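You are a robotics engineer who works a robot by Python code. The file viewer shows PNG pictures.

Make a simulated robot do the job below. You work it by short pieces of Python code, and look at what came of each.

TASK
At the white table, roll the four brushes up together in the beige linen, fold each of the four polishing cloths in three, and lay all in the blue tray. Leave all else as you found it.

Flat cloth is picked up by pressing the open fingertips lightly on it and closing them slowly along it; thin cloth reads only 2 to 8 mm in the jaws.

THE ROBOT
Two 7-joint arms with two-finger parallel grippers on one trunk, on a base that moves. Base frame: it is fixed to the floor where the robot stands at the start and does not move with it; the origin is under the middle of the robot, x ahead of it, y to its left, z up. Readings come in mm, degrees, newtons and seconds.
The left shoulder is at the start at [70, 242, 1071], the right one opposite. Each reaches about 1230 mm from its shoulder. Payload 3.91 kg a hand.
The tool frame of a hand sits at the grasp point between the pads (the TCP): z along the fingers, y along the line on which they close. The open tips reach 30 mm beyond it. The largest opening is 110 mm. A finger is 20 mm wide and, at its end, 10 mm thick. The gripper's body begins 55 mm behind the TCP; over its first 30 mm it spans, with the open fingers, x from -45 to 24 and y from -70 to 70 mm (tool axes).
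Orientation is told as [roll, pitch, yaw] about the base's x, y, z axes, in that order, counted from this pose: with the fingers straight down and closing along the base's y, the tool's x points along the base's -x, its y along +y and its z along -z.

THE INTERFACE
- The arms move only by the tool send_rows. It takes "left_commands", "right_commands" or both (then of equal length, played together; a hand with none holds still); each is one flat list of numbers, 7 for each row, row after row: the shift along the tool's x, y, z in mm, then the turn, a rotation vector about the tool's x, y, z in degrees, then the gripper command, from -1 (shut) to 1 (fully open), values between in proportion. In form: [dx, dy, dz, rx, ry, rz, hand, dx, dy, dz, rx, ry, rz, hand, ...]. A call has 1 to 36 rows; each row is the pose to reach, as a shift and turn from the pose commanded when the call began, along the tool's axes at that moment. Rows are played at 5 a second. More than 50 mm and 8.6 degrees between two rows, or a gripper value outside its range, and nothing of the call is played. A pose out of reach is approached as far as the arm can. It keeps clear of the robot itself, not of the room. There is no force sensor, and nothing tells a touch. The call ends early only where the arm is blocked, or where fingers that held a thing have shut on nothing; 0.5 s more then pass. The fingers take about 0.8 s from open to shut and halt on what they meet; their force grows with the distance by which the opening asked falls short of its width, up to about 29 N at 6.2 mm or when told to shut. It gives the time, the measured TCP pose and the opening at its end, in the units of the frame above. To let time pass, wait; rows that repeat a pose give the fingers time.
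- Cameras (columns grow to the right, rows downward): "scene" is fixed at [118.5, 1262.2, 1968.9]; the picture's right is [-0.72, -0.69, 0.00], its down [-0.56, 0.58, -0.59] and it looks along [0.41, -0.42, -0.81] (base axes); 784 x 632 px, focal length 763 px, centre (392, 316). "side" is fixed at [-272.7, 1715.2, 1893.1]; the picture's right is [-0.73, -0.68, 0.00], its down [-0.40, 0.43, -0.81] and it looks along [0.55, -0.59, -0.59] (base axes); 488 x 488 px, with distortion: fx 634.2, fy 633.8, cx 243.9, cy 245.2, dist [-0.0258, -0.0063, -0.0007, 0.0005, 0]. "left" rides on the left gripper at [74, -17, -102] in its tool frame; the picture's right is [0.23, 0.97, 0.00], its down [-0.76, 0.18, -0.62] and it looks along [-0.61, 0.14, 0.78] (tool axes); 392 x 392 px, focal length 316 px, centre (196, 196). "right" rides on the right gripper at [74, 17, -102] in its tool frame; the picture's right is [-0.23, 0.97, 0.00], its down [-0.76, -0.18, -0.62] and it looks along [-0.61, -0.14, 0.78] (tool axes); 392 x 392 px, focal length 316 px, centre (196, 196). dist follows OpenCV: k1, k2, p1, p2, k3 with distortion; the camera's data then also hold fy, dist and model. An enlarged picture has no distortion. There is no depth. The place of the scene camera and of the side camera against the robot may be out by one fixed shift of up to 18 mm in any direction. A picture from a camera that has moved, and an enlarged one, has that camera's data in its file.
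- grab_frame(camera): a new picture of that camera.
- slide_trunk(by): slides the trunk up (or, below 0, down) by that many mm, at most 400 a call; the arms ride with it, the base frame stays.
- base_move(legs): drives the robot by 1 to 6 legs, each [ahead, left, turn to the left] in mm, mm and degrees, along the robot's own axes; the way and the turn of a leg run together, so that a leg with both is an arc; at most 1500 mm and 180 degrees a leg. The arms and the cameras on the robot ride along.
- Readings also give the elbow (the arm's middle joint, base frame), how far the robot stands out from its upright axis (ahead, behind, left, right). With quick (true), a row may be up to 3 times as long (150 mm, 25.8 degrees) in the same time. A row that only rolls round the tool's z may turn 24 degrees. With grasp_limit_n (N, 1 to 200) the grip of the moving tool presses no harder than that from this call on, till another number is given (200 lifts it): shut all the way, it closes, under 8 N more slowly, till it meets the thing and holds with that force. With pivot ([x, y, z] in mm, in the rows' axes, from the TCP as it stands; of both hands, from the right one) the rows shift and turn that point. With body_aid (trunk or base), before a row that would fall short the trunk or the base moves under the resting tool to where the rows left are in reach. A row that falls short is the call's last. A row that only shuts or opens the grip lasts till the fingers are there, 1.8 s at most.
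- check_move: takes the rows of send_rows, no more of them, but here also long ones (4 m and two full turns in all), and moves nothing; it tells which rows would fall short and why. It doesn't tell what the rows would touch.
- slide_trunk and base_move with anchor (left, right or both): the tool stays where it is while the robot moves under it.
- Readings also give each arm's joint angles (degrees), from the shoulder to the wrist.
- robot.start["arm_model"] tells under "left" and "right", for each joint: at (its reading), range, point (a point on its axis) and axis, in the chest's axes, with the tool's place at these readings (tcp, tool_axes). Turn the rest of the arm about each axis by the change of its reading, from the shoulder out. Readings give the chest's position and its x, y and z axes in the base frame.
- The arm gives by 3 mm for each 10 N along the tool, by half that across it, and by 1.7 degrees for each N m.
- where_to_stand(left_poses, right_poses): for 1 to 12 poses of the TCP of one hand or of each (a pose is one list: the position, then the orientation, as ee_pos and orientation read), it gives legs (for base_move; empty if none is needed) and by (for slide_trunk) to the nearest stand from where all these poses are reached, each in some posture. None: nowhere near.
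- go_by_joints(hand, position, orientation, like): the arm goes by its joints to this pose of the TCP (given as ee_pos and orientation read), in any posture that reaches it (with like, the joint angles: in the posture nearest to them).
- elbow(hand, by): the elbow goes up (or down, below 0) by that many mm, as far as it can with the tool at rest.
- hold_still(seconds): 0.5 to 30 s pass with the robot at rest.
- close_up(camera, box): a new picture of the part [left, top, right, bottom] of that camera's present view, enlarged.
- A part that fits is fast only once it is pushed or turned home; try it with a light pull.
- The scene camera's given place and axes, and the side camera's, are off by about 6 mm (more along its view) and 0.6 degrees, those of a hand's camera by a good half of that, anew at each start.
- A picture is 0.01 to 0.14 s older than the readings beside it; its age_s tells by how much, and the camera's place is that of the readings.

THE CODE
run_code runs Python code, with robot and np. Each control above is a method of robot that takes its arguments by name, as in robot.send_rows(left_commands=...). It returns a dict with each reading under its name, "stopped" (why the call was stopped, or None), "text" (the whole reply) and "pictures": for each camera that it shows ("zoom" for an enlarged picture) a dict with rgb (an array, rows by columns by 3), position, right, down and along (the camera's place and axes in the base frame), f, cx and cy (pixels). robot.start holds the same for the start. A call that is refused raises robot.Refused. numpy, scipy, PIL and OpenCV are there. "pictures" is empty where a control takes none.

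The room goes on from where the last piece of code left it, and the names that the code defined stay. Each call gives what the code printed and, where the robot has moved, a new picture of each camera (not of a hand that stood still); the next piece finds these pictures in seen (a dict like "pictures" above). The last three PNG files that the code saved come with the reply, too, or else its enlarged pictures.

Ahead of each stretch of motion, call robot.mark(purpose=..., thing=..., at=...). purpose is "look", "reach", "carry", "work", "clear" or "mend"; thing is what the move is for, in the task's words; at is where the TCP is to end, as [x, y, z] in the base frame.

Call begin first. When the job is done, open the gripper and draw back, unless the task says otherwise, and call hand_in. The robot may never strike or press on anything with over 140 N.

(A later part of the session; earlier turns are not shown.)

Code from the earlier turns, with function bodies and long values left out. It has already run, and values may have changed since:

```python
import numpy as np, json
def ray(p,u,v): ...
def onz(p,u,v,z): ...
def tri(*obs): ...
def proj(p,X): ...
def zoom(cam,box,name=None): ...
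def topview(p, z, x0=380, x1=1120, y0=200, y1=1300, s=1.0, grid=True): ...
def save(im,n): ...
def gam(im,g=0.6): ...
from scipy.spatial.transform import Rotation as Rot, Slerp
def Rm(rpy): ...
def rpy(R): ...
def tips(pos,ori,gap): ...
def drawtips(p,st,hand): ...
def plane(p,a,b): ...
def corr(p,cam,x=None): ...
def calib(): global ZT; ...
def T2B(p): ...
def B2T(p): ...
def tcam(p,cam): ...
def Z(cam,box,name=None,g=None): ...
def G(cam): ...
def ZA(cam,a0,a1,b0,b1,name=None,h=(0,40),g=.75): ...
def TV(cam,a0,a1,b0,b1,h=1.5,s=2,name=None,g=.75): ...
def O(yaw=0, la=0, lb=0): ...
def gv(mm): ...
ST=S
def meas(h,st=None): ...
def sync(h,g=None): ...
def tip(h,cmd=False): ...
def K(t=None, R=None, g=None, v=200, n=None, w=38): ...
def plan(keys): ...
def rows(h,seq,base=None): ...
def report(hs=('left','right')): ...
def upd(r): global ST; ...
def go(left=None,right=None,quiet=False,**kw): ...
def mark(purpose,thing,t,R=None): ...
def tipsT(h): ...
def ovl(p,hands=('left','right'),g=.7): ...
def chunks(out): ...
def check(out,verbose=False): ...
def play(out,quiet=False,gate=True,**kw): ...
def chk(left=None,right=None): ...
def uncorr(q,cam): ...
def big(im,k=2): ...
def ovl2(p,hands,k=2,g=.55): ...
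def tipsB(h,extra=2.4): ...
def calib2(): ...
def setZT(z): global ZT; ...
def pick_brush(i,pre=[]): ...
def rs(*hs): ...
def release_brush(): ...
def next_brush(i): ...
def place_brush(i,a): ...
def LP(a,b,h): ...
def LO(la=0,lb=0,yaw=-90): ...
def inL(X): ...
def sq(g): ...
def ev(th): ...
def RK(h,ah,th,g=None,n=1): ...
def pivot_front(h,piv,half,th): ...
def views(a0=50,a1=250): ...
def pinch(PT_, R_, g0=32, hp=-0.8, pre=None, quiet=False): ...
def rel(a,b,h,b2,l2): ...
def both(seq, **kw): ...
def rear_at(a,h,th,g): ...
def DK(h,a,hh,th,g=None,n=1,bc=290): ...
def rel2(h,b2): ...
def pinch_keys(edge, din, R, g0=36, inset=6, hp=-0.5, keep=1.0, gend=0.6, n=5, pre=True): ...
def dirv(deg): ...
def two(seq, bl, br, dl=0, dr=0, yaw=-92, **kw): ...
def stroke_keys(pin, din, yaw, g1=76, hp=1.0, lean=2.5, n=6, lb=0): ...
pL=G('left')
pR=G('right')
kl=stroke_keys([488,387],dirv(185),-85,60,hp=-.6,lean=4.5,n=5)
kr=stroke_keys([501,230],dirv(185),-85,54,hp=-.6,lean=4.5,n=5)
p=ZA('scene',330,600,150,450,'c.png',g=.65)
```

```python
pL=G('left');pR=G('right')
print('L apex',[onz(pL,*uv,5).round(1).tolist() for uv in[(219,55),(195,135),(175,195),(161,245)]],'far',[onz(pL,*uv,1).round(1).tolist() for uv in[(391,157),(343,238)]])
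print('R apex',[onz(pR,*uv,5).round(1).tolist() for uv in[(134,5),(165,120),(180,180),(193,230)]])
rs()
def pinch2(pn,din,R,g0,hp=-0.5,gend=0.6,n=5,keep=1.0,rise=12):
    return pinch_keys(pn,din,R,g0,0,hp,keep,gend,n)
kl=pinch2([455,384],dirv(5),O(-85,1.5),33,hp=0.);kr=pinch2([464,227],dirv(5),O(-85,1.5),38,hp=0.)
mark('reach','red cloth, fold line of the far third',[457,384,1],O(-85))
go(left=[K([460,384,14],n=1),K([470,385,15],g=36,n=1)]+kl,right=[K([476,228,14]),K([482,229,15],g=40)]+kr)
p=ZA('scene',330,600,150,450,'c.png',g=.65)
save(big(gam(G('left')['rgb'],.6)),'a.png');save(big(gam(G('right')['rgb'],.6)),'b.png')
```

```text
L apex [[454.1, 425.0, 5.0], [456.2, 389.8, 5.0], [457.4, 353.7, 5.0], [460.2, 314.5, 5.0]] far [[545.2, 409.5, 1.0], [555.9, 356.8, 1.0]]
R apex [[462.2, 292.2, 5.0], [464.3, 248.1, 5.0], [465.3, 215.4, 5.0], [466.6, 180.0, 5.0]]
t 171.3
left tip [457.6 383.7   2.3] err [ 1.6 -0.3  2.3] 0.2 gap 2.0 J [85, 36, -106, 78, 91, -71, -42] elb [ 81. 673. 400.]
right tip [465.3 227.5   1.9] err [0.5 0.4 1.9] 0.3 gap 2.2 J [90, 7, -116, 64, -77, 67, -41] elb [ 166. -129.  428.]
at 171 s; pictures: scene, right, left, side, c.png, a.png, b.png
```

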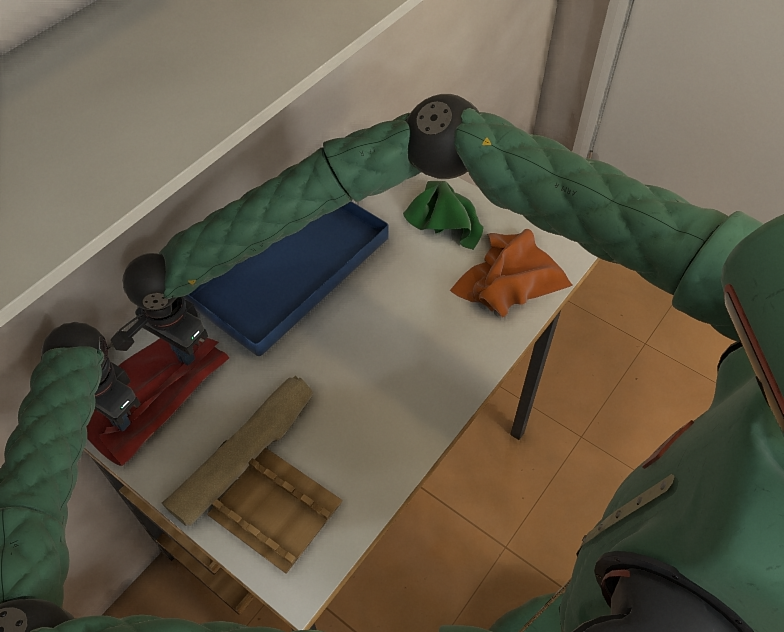

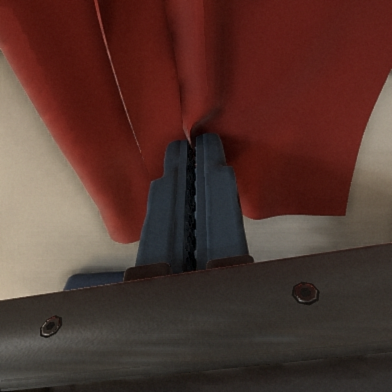

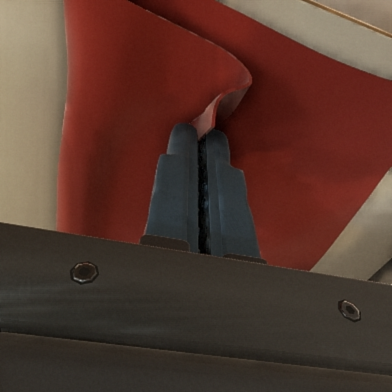

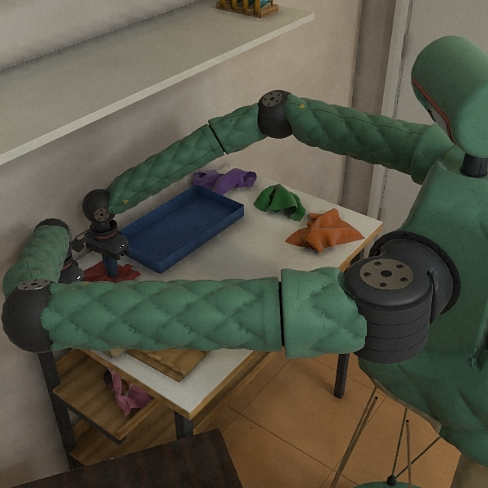

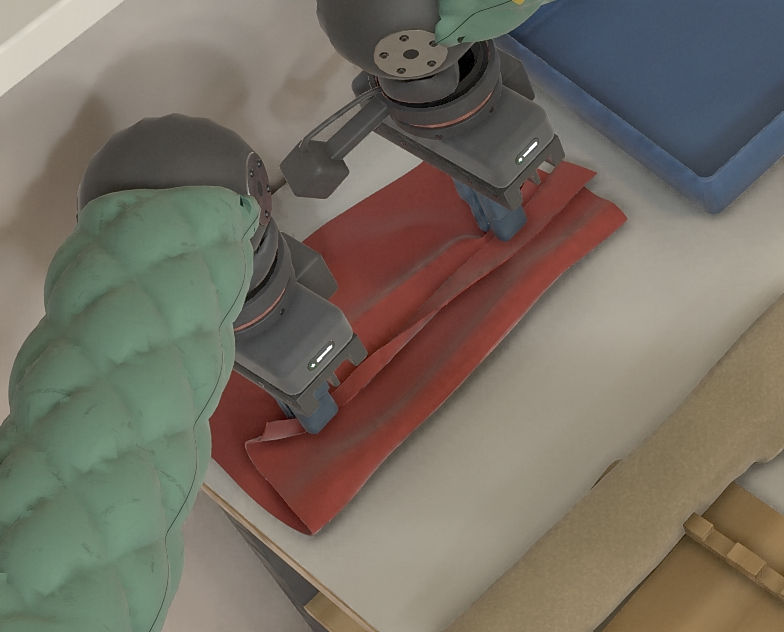

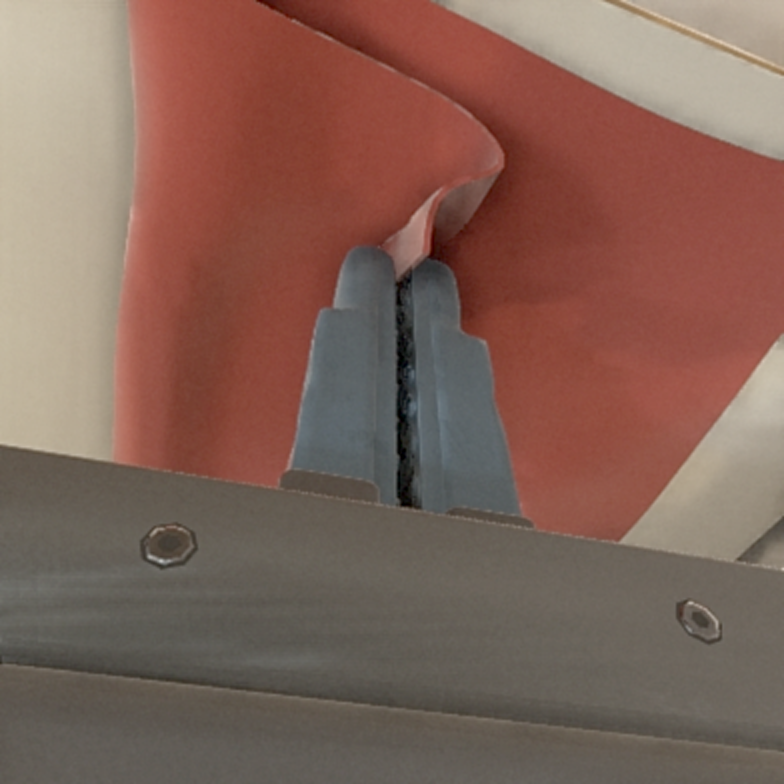

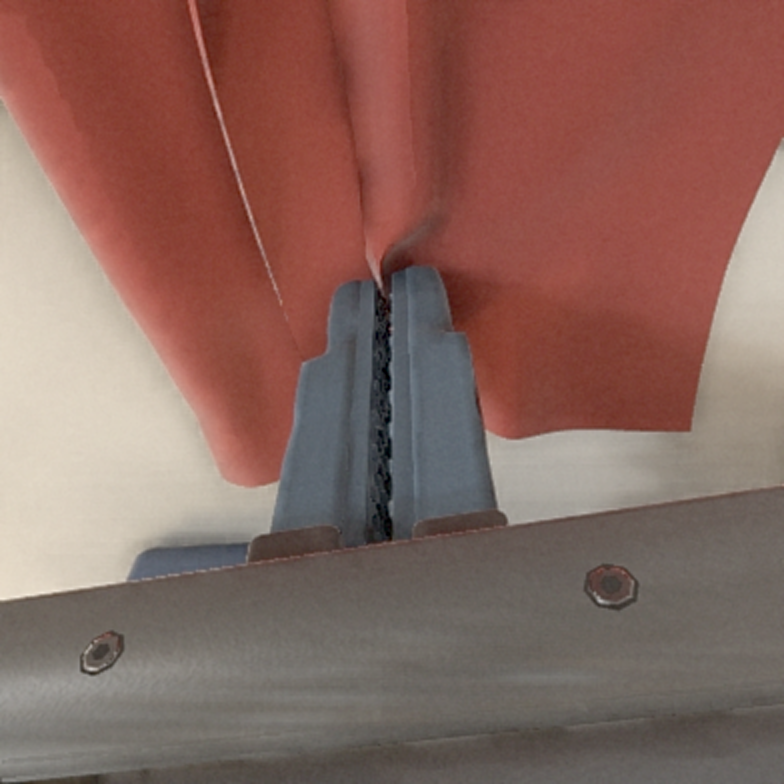

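```python
mark('mend','red cloth, fold line of the far third',[455,384,1],O(-85))
go(left=[K([452,384,10],n=1),K([432,382,16],n=1),K([412,381,14],O(-85,-8),n=1),K([408,381,14],g=16,n=1),K([406,381,17],g=22,n=1),K([410,381,34],n=1),K([440,383,42],O(-85),g=34,n=1),K([470,385,30],g=36,n=1)])
rs('left');pL=G('left')
save(big(gam(ovl(pL,['left'],1),.6)),'a.png');TV('left',400,580,280,460,h=1,s=4,name='b.png')
```

```text
t 173.9
left tip [469.9 385.   28.8] err [ 0.2 -0.1 -1.2] 0.5 gap 37.0 J [88, 36, -107, 78, 91, -72, -43] elb [ 83. 673. 414.]
at 174 s; pictures: scene, left, side, a.png, b.png
```

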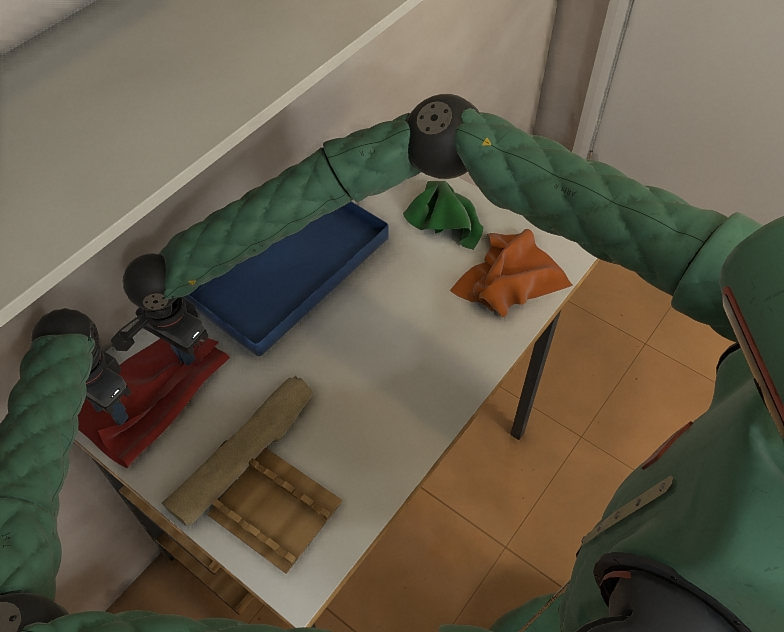

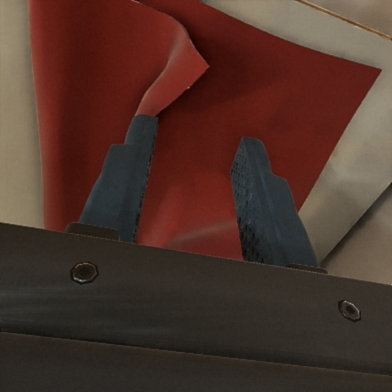

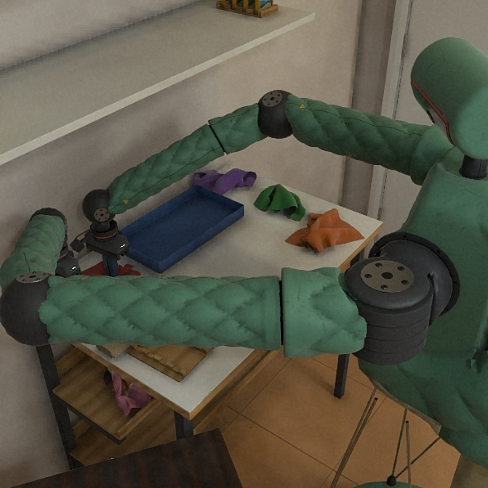

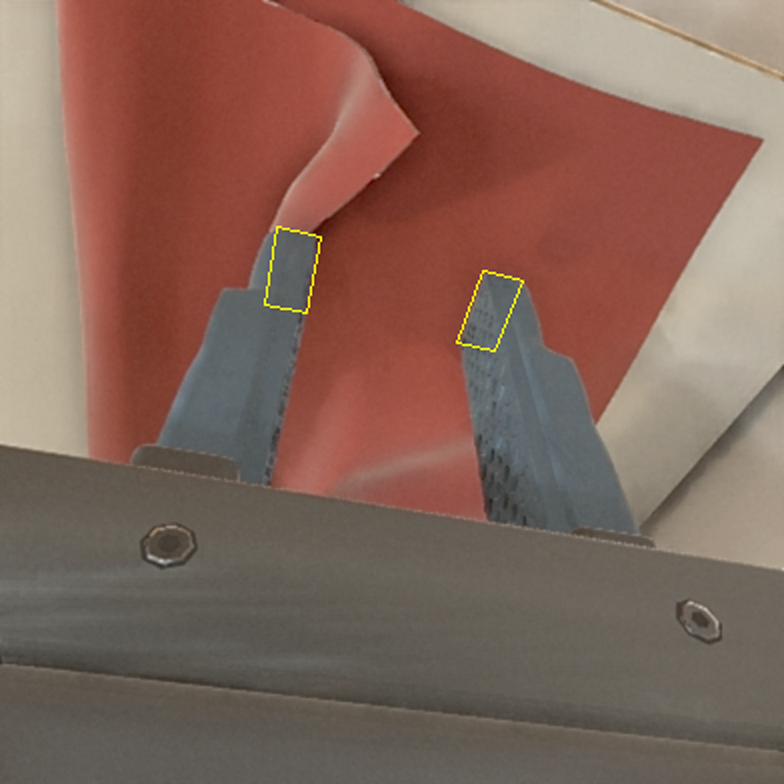

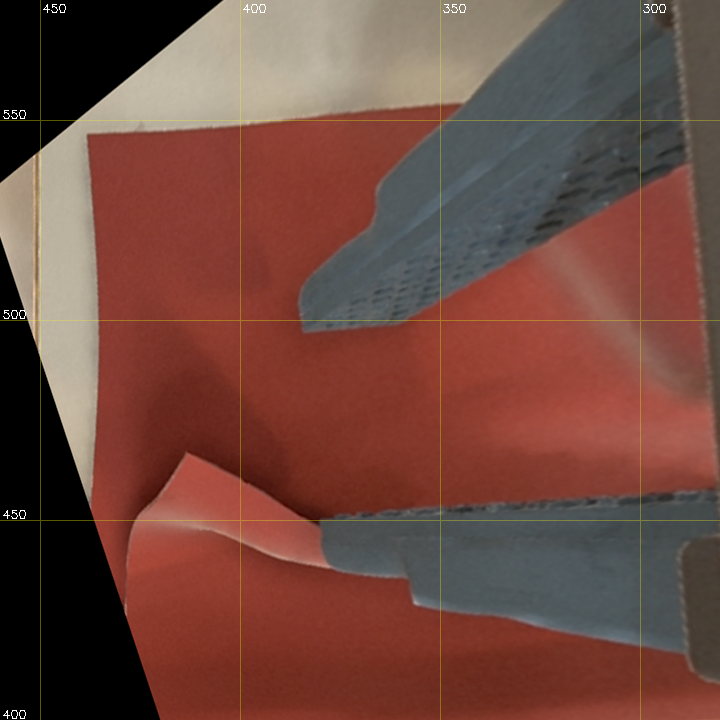

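```python
kl=pinch2([453.5,380],dirv(3),O(-86),36,hp=-.6)
go(left=[K([482,381,20],O(-86),g=36,n=1),K([482,381,7],n=1),K([473,381,5],n=1)]+kl[2:])
save(big(gam(G('left')['rgb'],.6)),'a.png')
assert ST['left_finger_gap']>1
mark('work','red cloth, folded in three',[440,378,175],O(-90))
D=156
def pair(a,bc,h,th=0,yaw=0,g=None,n=1,D_=None,y0=-90):
    d=(D_ or D)/2*dirv(90+yaw);Rz=Rot.from_euler('z',yaw,degrees=True).as_matrix()
    return K([a+d[0],bc+d[1],h],Rz@O(y0,th),g=g,n=n),K([a-d[0],bc-d[1],h],Rz@O(y0,th),g=g,n=n)
def go2(ps,**kw): return go(left=[p_[0] for p_ in ps],right=[p_[1] for p_ in ps],**kw)
D=float(np.linalg.norm((tip('left')-tip('right'))[:2]));print(D)
go2([pair(460,304,8,0,3.5),pair(458,304,28,0,3),pair(454,303,60,0,2),pair(449,302,100,0,1),pair(445,301,140,0,0),pair(442,300,170,0,0),pair(442,300,186,0,0)])
ZA('scene',380,500,150,450,'b.png',h=(0,200),g=.6);ZA('side',380,500,150,450,'c.png',h=(0,200),g=.6)
```

```text
t 176.6
left tip [455.2 380.3   0.7] err [0.6 0.3 1.3] 0.3 gap 0.6 J [86, 36, -108, 80, 90, -70, -42] elb [ 80. 678. 402.]
Traceback (most recent call last):
  File "code60", line 5, in <module>
    assert ST['left_finger_gap']>1
           ^^^^^^^^^^^^^^^^^^^^^^^
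AssertionError
at 177 s; pictures: scene, left, side, a.png
```

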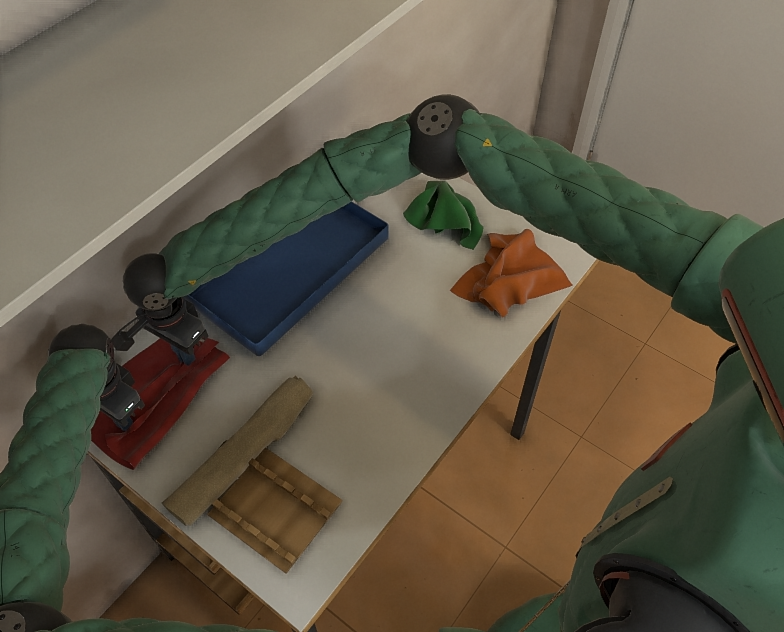

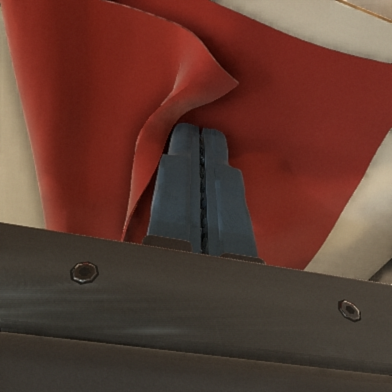

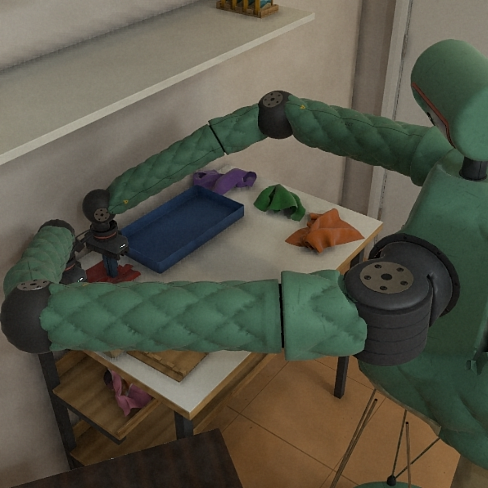

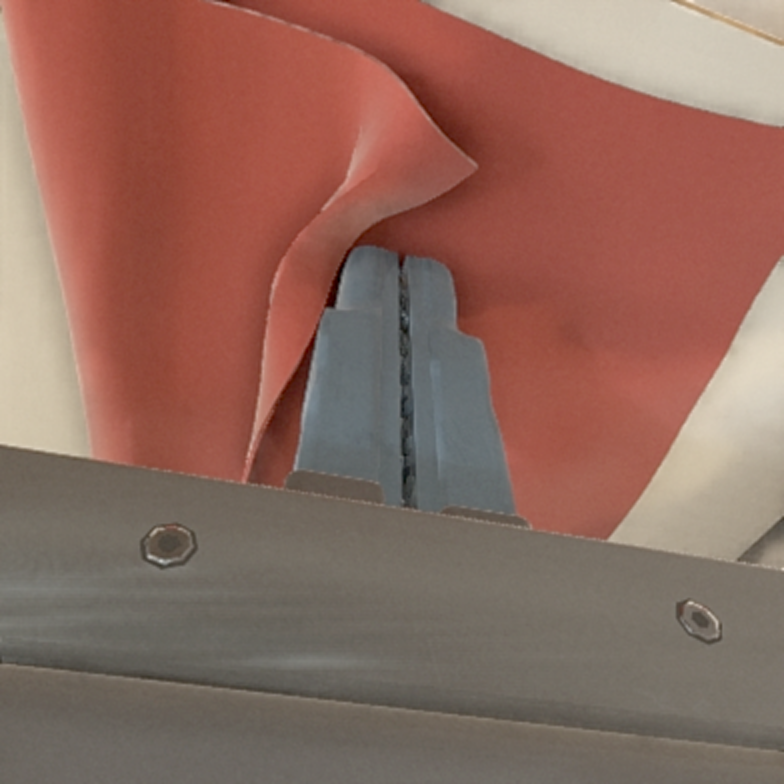

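```python
pL=G('left');F=[onz(pL,*uv,1).round(1) for uv in[(391,128),(345,208),(306,268)]];print(F,onz(pL,391,63,1).round(1))
fa=np.interp(380,[f[1] for f in F][::-1],[f[0] for f in F][::-1]);print(fa)
def pinch_sym(c,R,g0=50,hp=-2.0,gend=0.6,slide=(0,0),n=5,pre=True):
    c=np.array(c,float);s=np.array(slide,float)
    ks=[K([*c,13],R,g=g0,v=130),K([*c,4],n=1)] if pre else []
    ks+=[K([*c,hp],R,g=g0,n=1),K(n=1)]
    for i,g in enumerate(np.linspace(g0,6,n+1)[1:]): ks.append(K([*(c+s*(i+1)/n),hp],g=g,n=1))
    ks+=[K([*(c+s),hp+1.4],g=gend,n=1),K(n=2)]
    return ks
c=[fa-80,380]
go(left=[K([455,380,5],n=1),K([*c,5],g=30,n=1),K([c[0]-2,380,5],g=56,n=1),K([*c,4],g=50,n=1)]+pinch_sym([c[0]+3,380],O(-86),50,slide=(-6,0),pre=False))
save(big(gam(G('left')['rgb'],.6)),'a.png');save(big(gam(G('right')['rgb'],.6)),'b.png')
```

```text
[array([535.5, 415.5,   1. ]), array([543.5, 368.4,   1. ]), array([549.4, 316.7,   1. ])] [516.7 438.9   1. ]
541.5297239915075
t 179.5
left tip [459.2 379.6   1.4] err [ 0.5 -0.3  2. ] 0.4 gap 2.5 J [86, 36, -107, 79, 90, -70, -42] elb [ 80. 676. 398.]
at 180 s; pictures: scene, left, side, a.png, b.png
```

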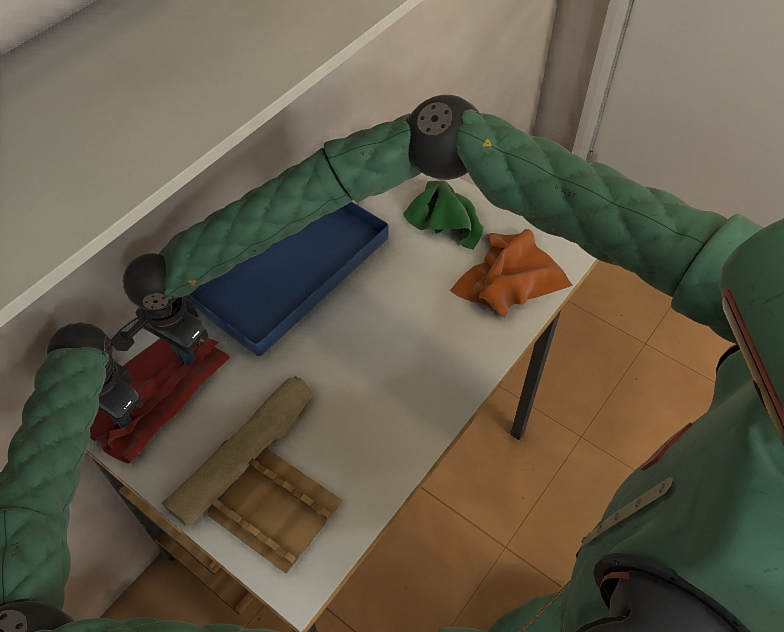

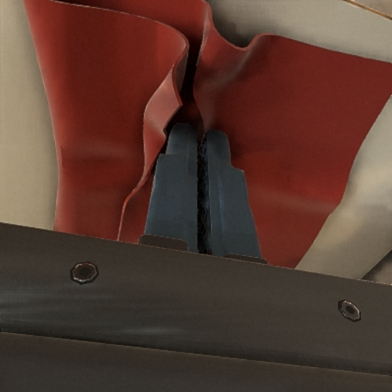

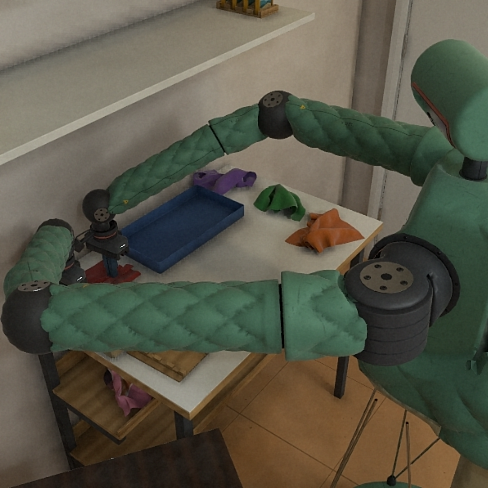

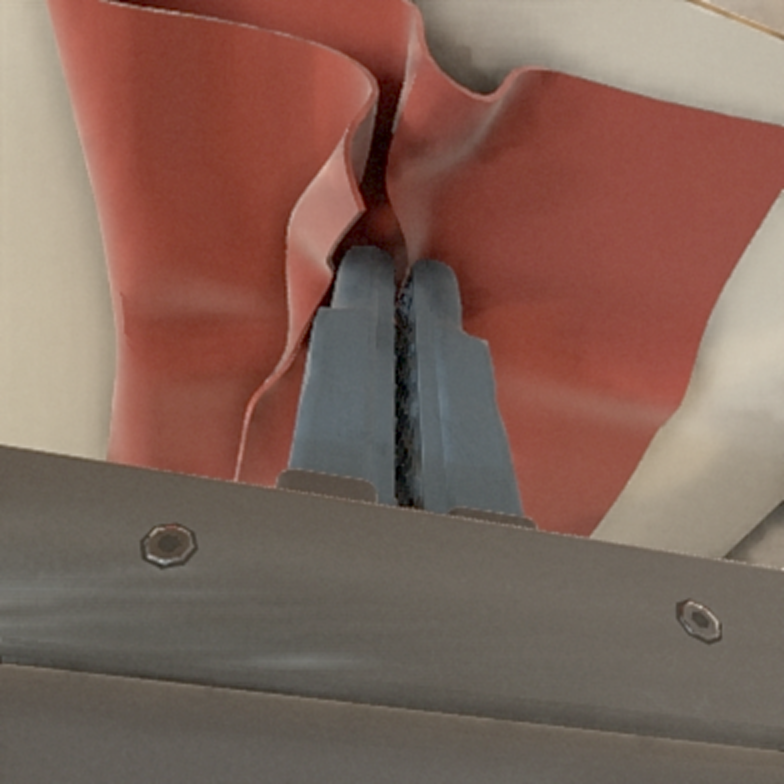

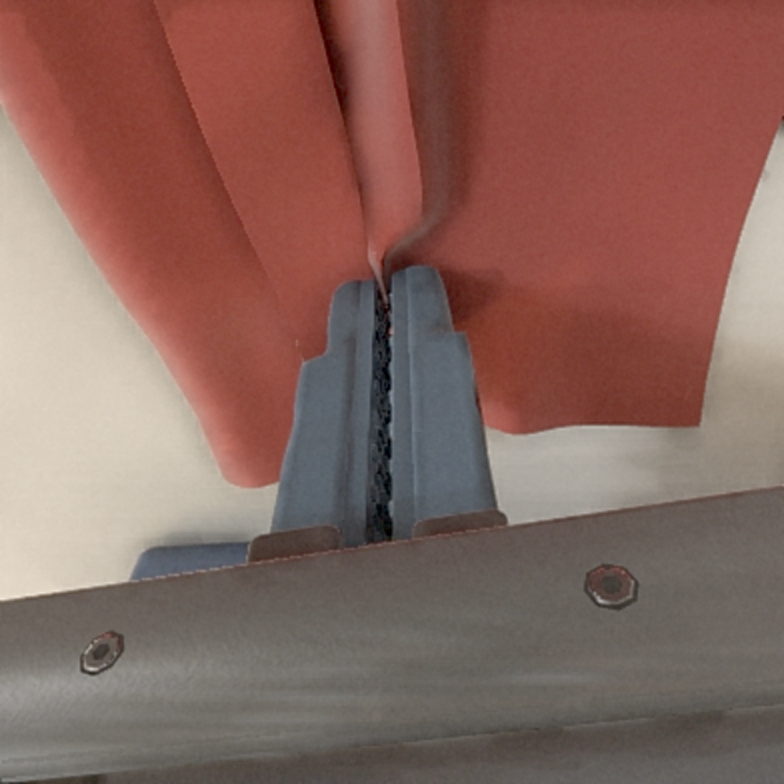

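```python
mark('work','red cloth, folded in three',[440,378,175],O(-90))
def pair(a,bc,h,th=0,yaw=0,g=None,n=1,D_=None,y0=-90):
    d=(D_ or D)/2*dirv(90+yaw);Rz=Rot.from_euler('z',yaw,degrees=True).as_matrix()
    return K([a+d[0],bc+d[1],h],Rz@O(y0,th),g=g,n=n),K([a-d[0],bc-d[1],h],Rz@O(y0,th),g=g,n=n)
def go2(ps,**kw): return go(left=[p_[0] for p_ in ps],right=[p_[1] for p_ in ps],**kw)
D=float(np.linalg.norm((tip('left')-tip('right'))[:2]))+1;print(D)
go2([pair(461,304,8,0,3),pair(459,304,28,0,2.5),pair(455,303,60,0,2),pair(450,302,100,0,1),pair(445,301,140,0,0),pair(442,300,170,0,0),pair(442,300,186,0,0)])
ZA('scene',380,500,150,450,'b.png',h=(0,200),g=.6);ZA('side',380,500,150,450,'c.png',h=(0,200),g=.6)
```

```text
153.21904043993138
t 181.5
left tip [441.4 377.2 185.4] err [-0.6  0.5 -0.6] 0.2 gap 2.0 J [97, 40, -104, 88, 95, -81, -44] elb [ 60. 706. 492.]
right tip [441.9 224.  184.6] err [-0.   0.8 -1.4] 0.5 gap 2.2 J [102, 12, -113, 76, -73, 73, -31] elb [ 152. -174.  546.]
at 182 s; pictures: scene, right, left, side, b.png, c.png
```

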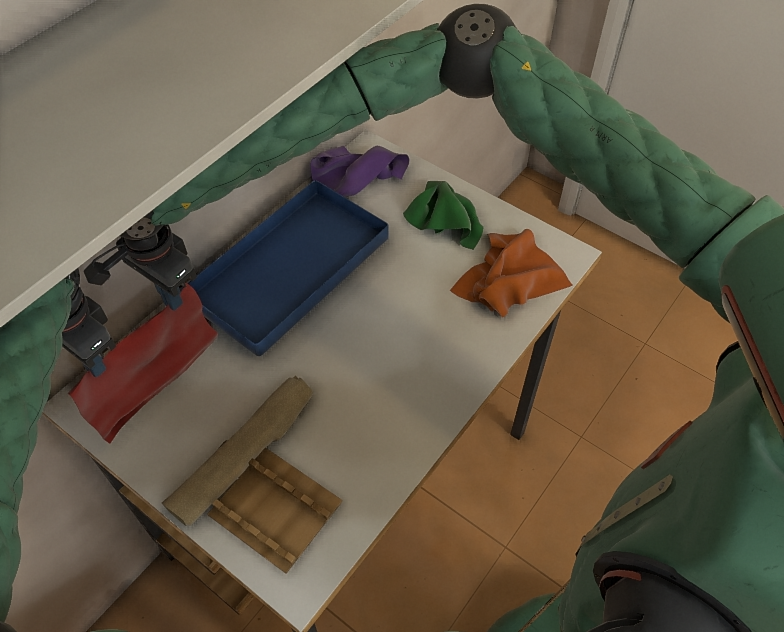

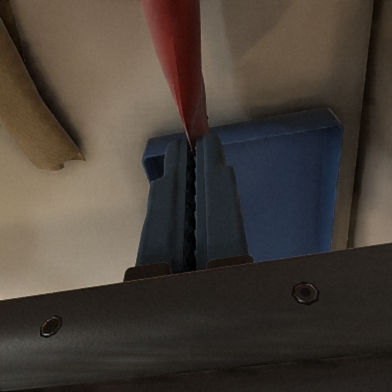

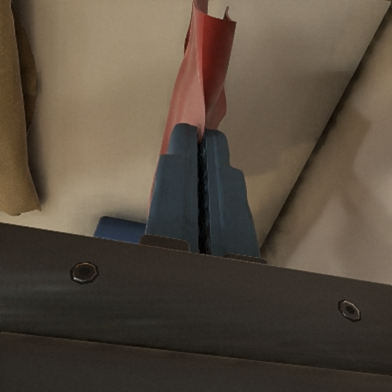

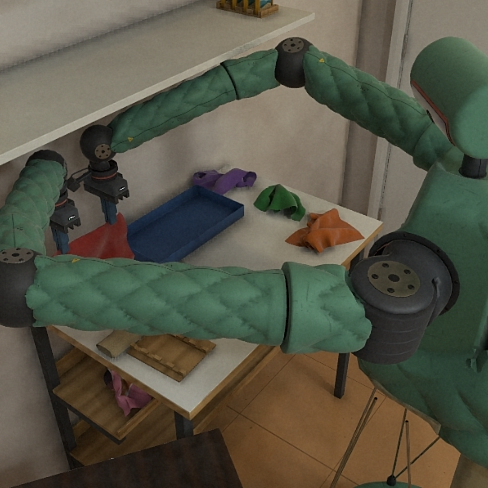

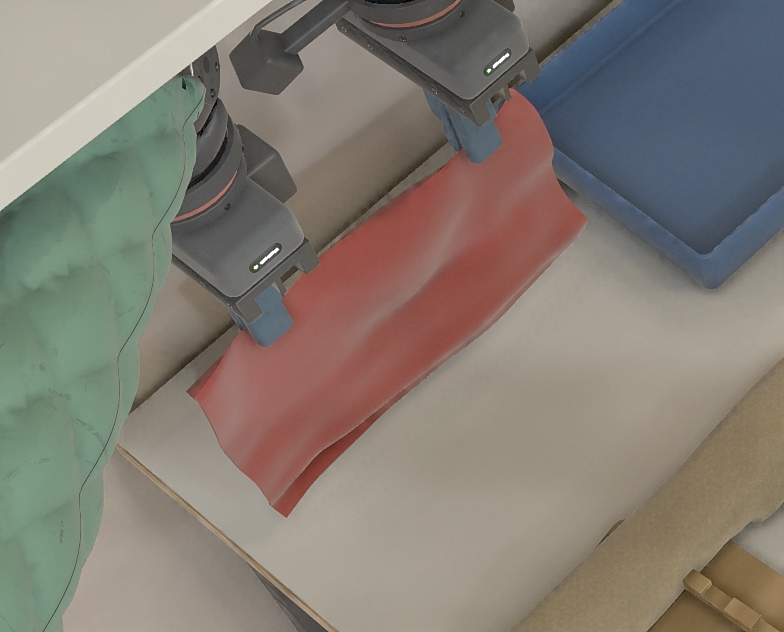

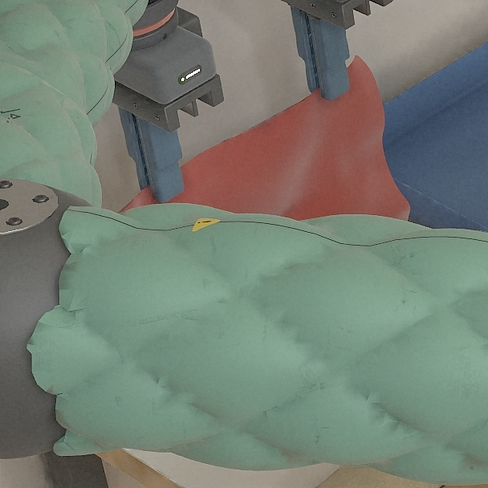

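```python
p=ZA('scene',380,500,150,450,h=(0,200))
for uv in[(288,517),(587,219),(440,370)]: print([onz(p,*uv,h).round().tolist() for h in(15,25,35)])
rs();ae=437
go2([pair(ae+2,300,172),pair(ae-6,300,161),pair(ae-22,300,149),pair(ae-42,300,133),pair(ae-66,300,110),pair(ae-88,300,85,4),pair(ae-102,300,66,10),pair(ae-104,300,63,14)])
p=ZA('scene',300,470,150,450,'c.png',h=(0,90),g=.6)
save(big(gam(G('left')['rgb'],.6)),'a.png');save(big(gam(G('right')['rgb'],.6)),'b.png')
```

```text
[[451.0, 420.0, 15.0], [444.0, 421.0, 25.0], [438.0, 423.0, 35.0]]
[[463.0, 158.0, 15.0], [457.0, 162.0, 25.0], [450.0, 166.0, 35.0]]
[[454.0, 295.0, 15.0], [448.0, 298.0, 25.0], [442.0, 300.0, 35.0]]
t 186.7
left tip [333.3 375.6  63.5] err [ 0.2 -0.9  0.5] 0.4 gap 2.0 J [90, 42, -107, 94, 99, -81, -40] elb [ 47. 726. 434.]
right tip [332.2 224.4  63.7] err [-0.8  0.8  0.7] 0.5 gap 2.2 J [95, 14, -114, 83, -69, 73, -27] elb [ 158. -192.  474.]
at 187 s; pictures: scene, right, left, side, c.png, a.png, b.png
```

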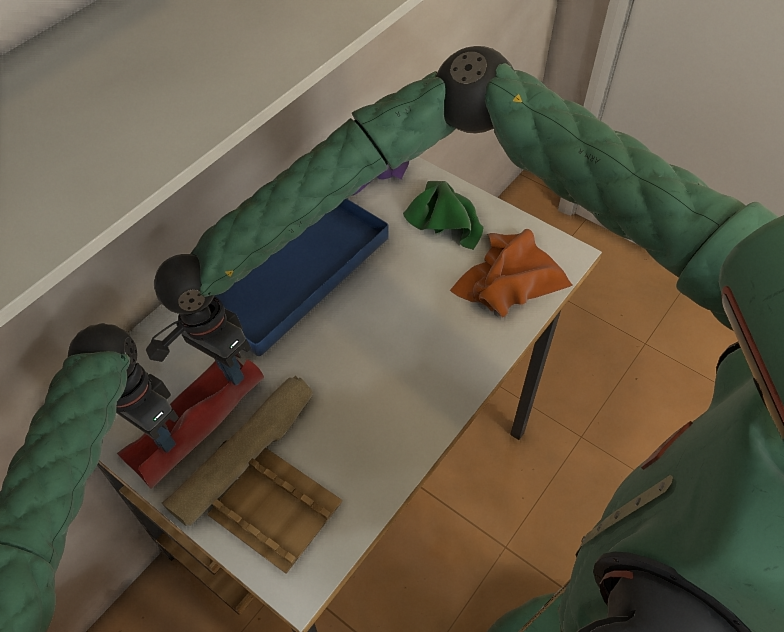

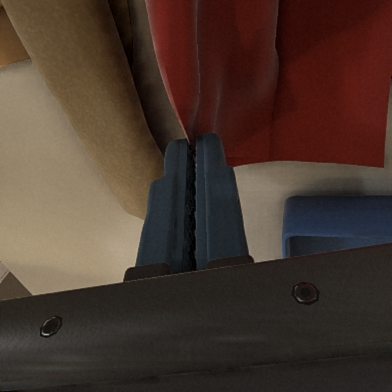

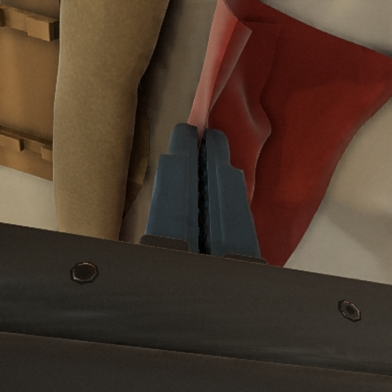

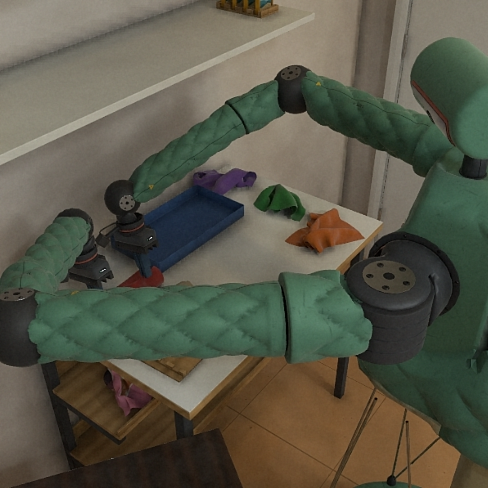

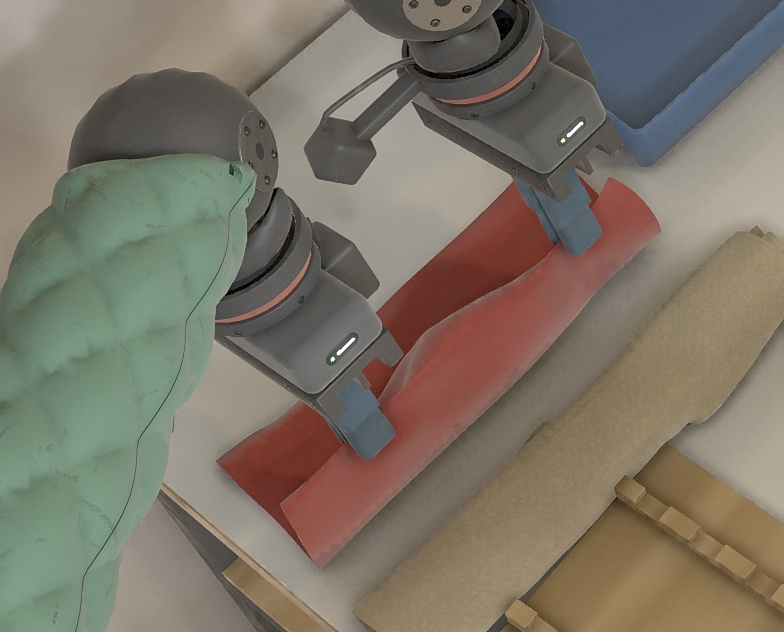

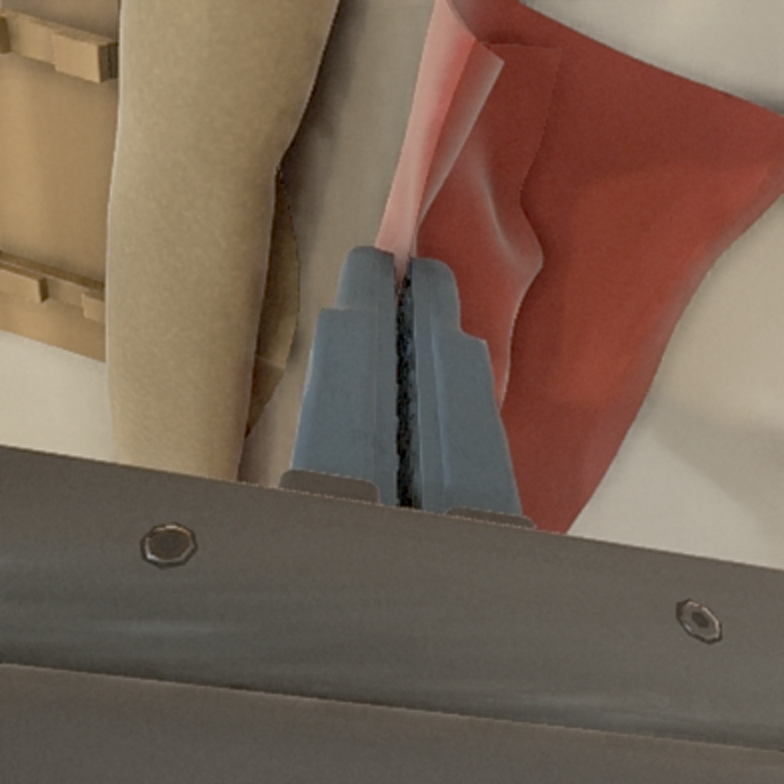

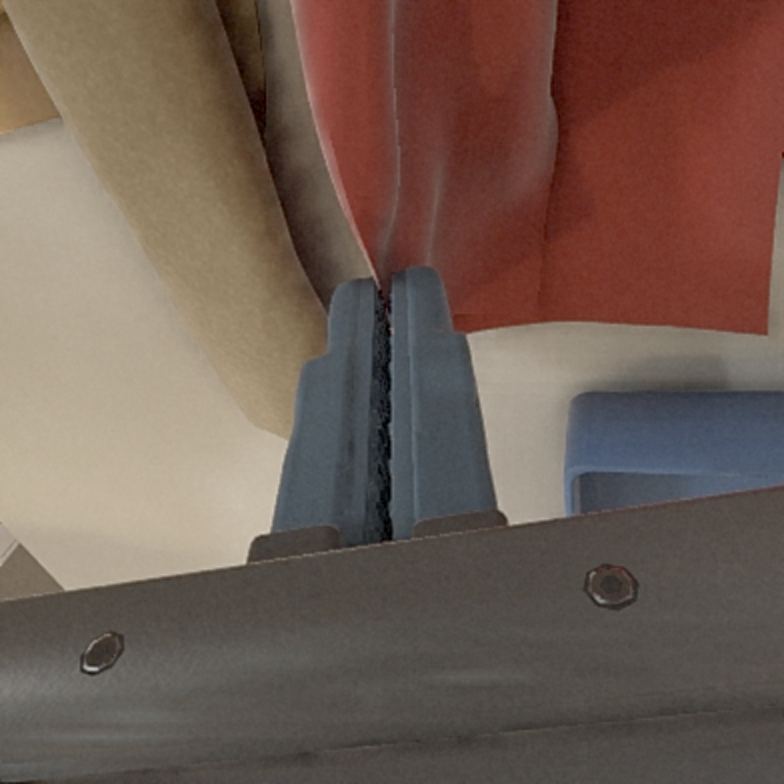

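```python
pL=G('left');pR=G('right')
print('long edge R',[onz(pR,*uv,1).round(1).tolist() for uv in[(383,166),(391,80)]],'L',[onz(pL,*uv,1).round(1).tolist() for uv in[(391,90),(340,155),(285,263)]],'S',[onz(p,*uv,1).round(1).tolist() for uv in[(218,461),(440,255),(513,183)]])
for h in(3,10): print(h,'flap edge R',[onz(pR,*uv,h).round(1).tolist() for uv in[(270,157),(275,90),(277,10)]],'L',[onz(pL,*uv,h).round(1).tolist() for uv in[(279,25),(262,100),(270,130),(253,190)]])
print('apex L end',tri((pL,251,30),(p,281,503)))
print('rear bulge',[onz(p,*uv,15).round(1).tolist() for uv in[(321,567),(520,378),(660,232)]])
```

```text
long edge R [[427.3, 168.4, 1.0], [424.8, 223.3, 1.0]] L [[420.8, 412.3, 1.0], [415.7, 368.4, 1.0], [423.8, 265.2, 1.0]] S [[422.9, 422.6, 1.0], [421.2, 258.9, 1.0], [422.7, 198.7, 1.0]]
3 flap edge R [[359.4, 181.5, 3.0], [366.0, 226.8, 3.0], [370.1, 267.0, 3.0]] L [[352.2, 425.5, 3.0], [357.9, 386.3, 3.0], [369.2, 370.3, 3.0], [374.9, 324.1, 3.0]]
10 flap edge R [[360.2, 186.1, 10.0], [366.6, 229.6, 10.0], [370.5, 268.2, 10.0]] L [[352.0, 426.3, 10.0], [357.5, 388.6, 10.0], [368.4, 373.1, 10.0], [373.9, 328.7, 10.0]]
apex L end (array([341.7, 428. ,  63.5]), [0.6, 0.6])
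rear bulge [[325.2, 432.2, 15.0], [321.0, 291.0, 15.0], [323.8, 176.0, 15.0]]
at 187 s; pictures: none, as the robot has not moved
```

```python
rs()
go2([pair(336,300,72,20),pair(343,300,82,26),pair(355,300,82,31),pair(372,300,71,33),pair(390,300,54,33),pair(404,300,36,32),pair(413,300,21,31),pair(417,300,12,30)])
p=ZA('scene',300,470,150,450,'c.png',h=(0,60),g=.6)
save(big(gam(G('left')['rgb'],.6)),'a.png');save(big(gam(G('right')['rgb'],.6)),'b.png')
```

```text
t 189.3
left tip [417.  376.9  11.7] err [ 0.1  0.4 -0.4] 0.4 gap 2.0 J [84, 29, -108, 64, 111, -94, -57] elb [111. 617. 386.]
right tip [417.9 222.9  12.2] err [ 1.  -0.3  0.1] 0.4 gap 2.2 J [85, 3, -112, 50, -58, 91, -48] elb [163. -92. 384.]
at 189 s; pictures: scene, right, left, side, c.png, a.png, b.png
```

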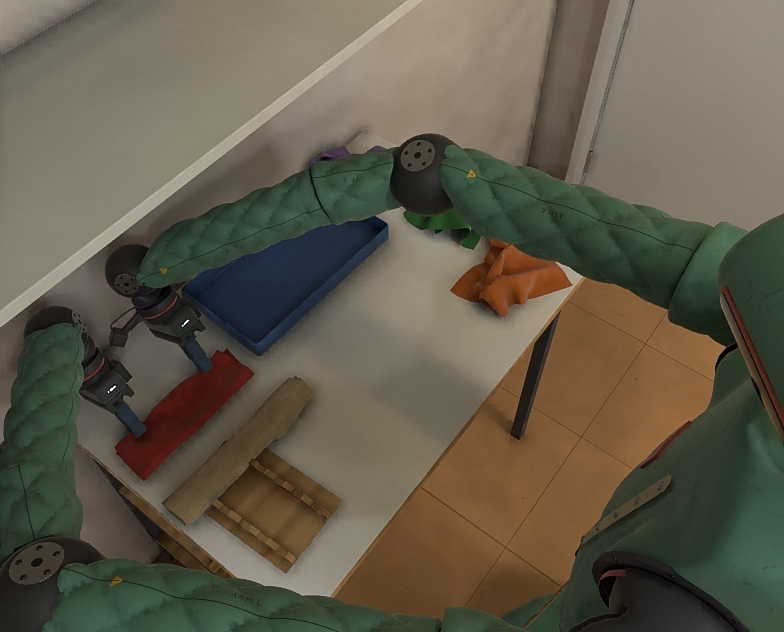

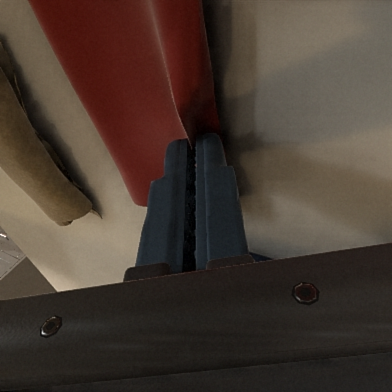

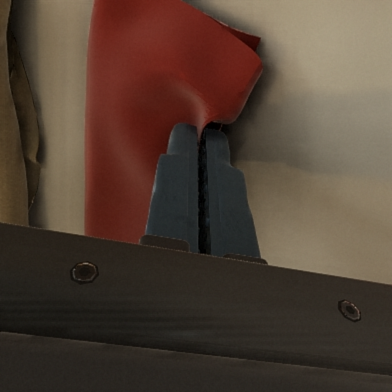

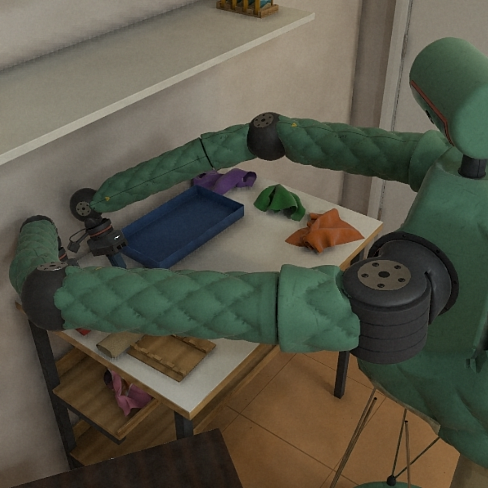

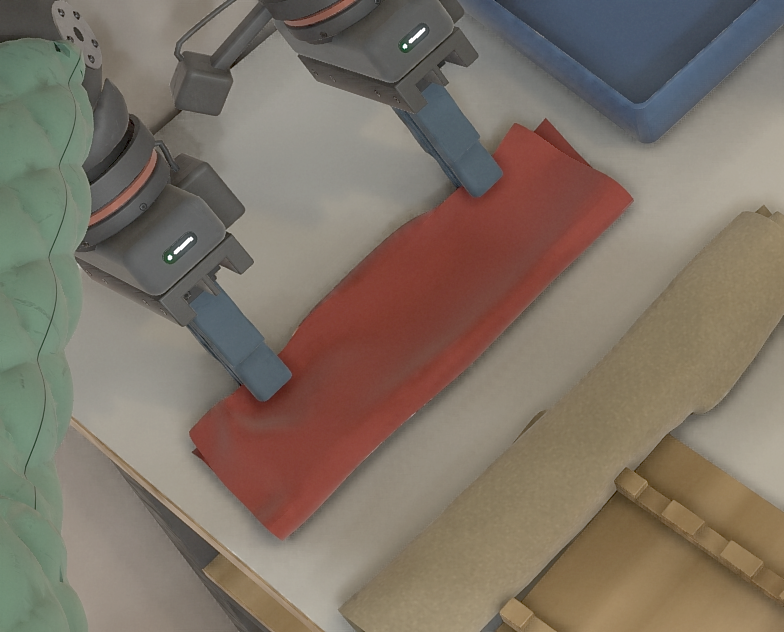

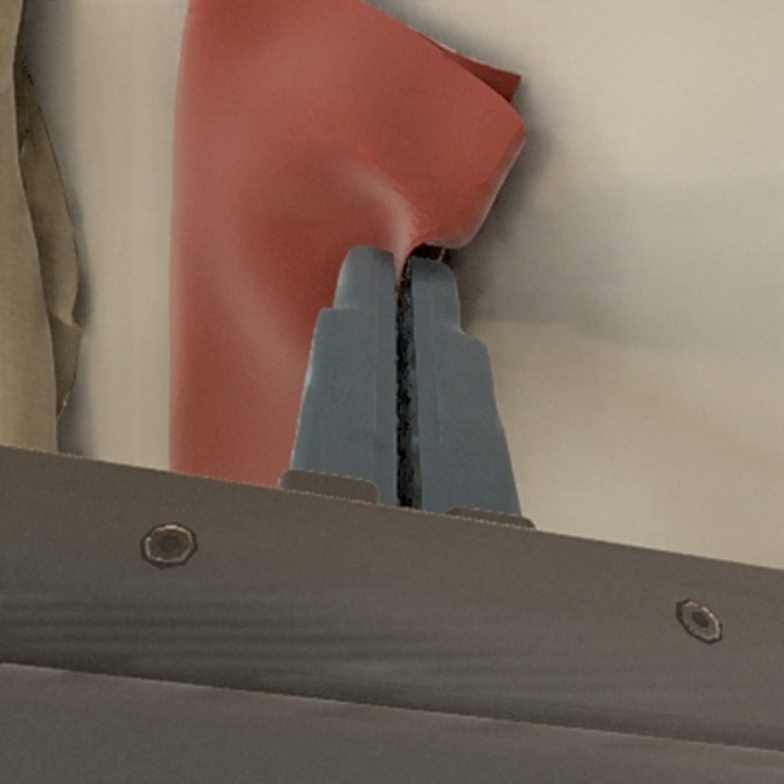

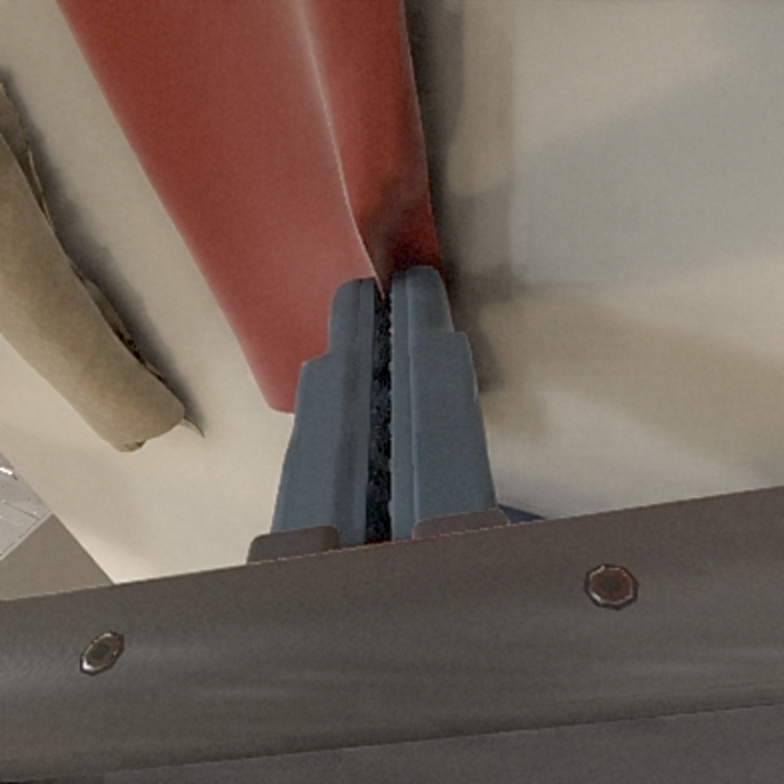

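```python
mark('clear','red cloth, folded in three',[430,377,50],O(-90,15))
go2([pair(415,300,14,30,g=12),pair(415,300,15,29,g=16),pair(422,300,24,26,g=18),pair(430,300,38,20,g=20),pair(428,300,60,12,g=26)],quiet=True)
rs()
TV('scene',300,470,130,460,h=4,s=2.4,name='a.png');Z('scene',[105,420,175,490],'b.png',.55);ZA('scene',0,420,-450,-150,'c.png')
```

```text
at 192 s; pictures: scene, right, left, side, a.png, b.png, c.png
```

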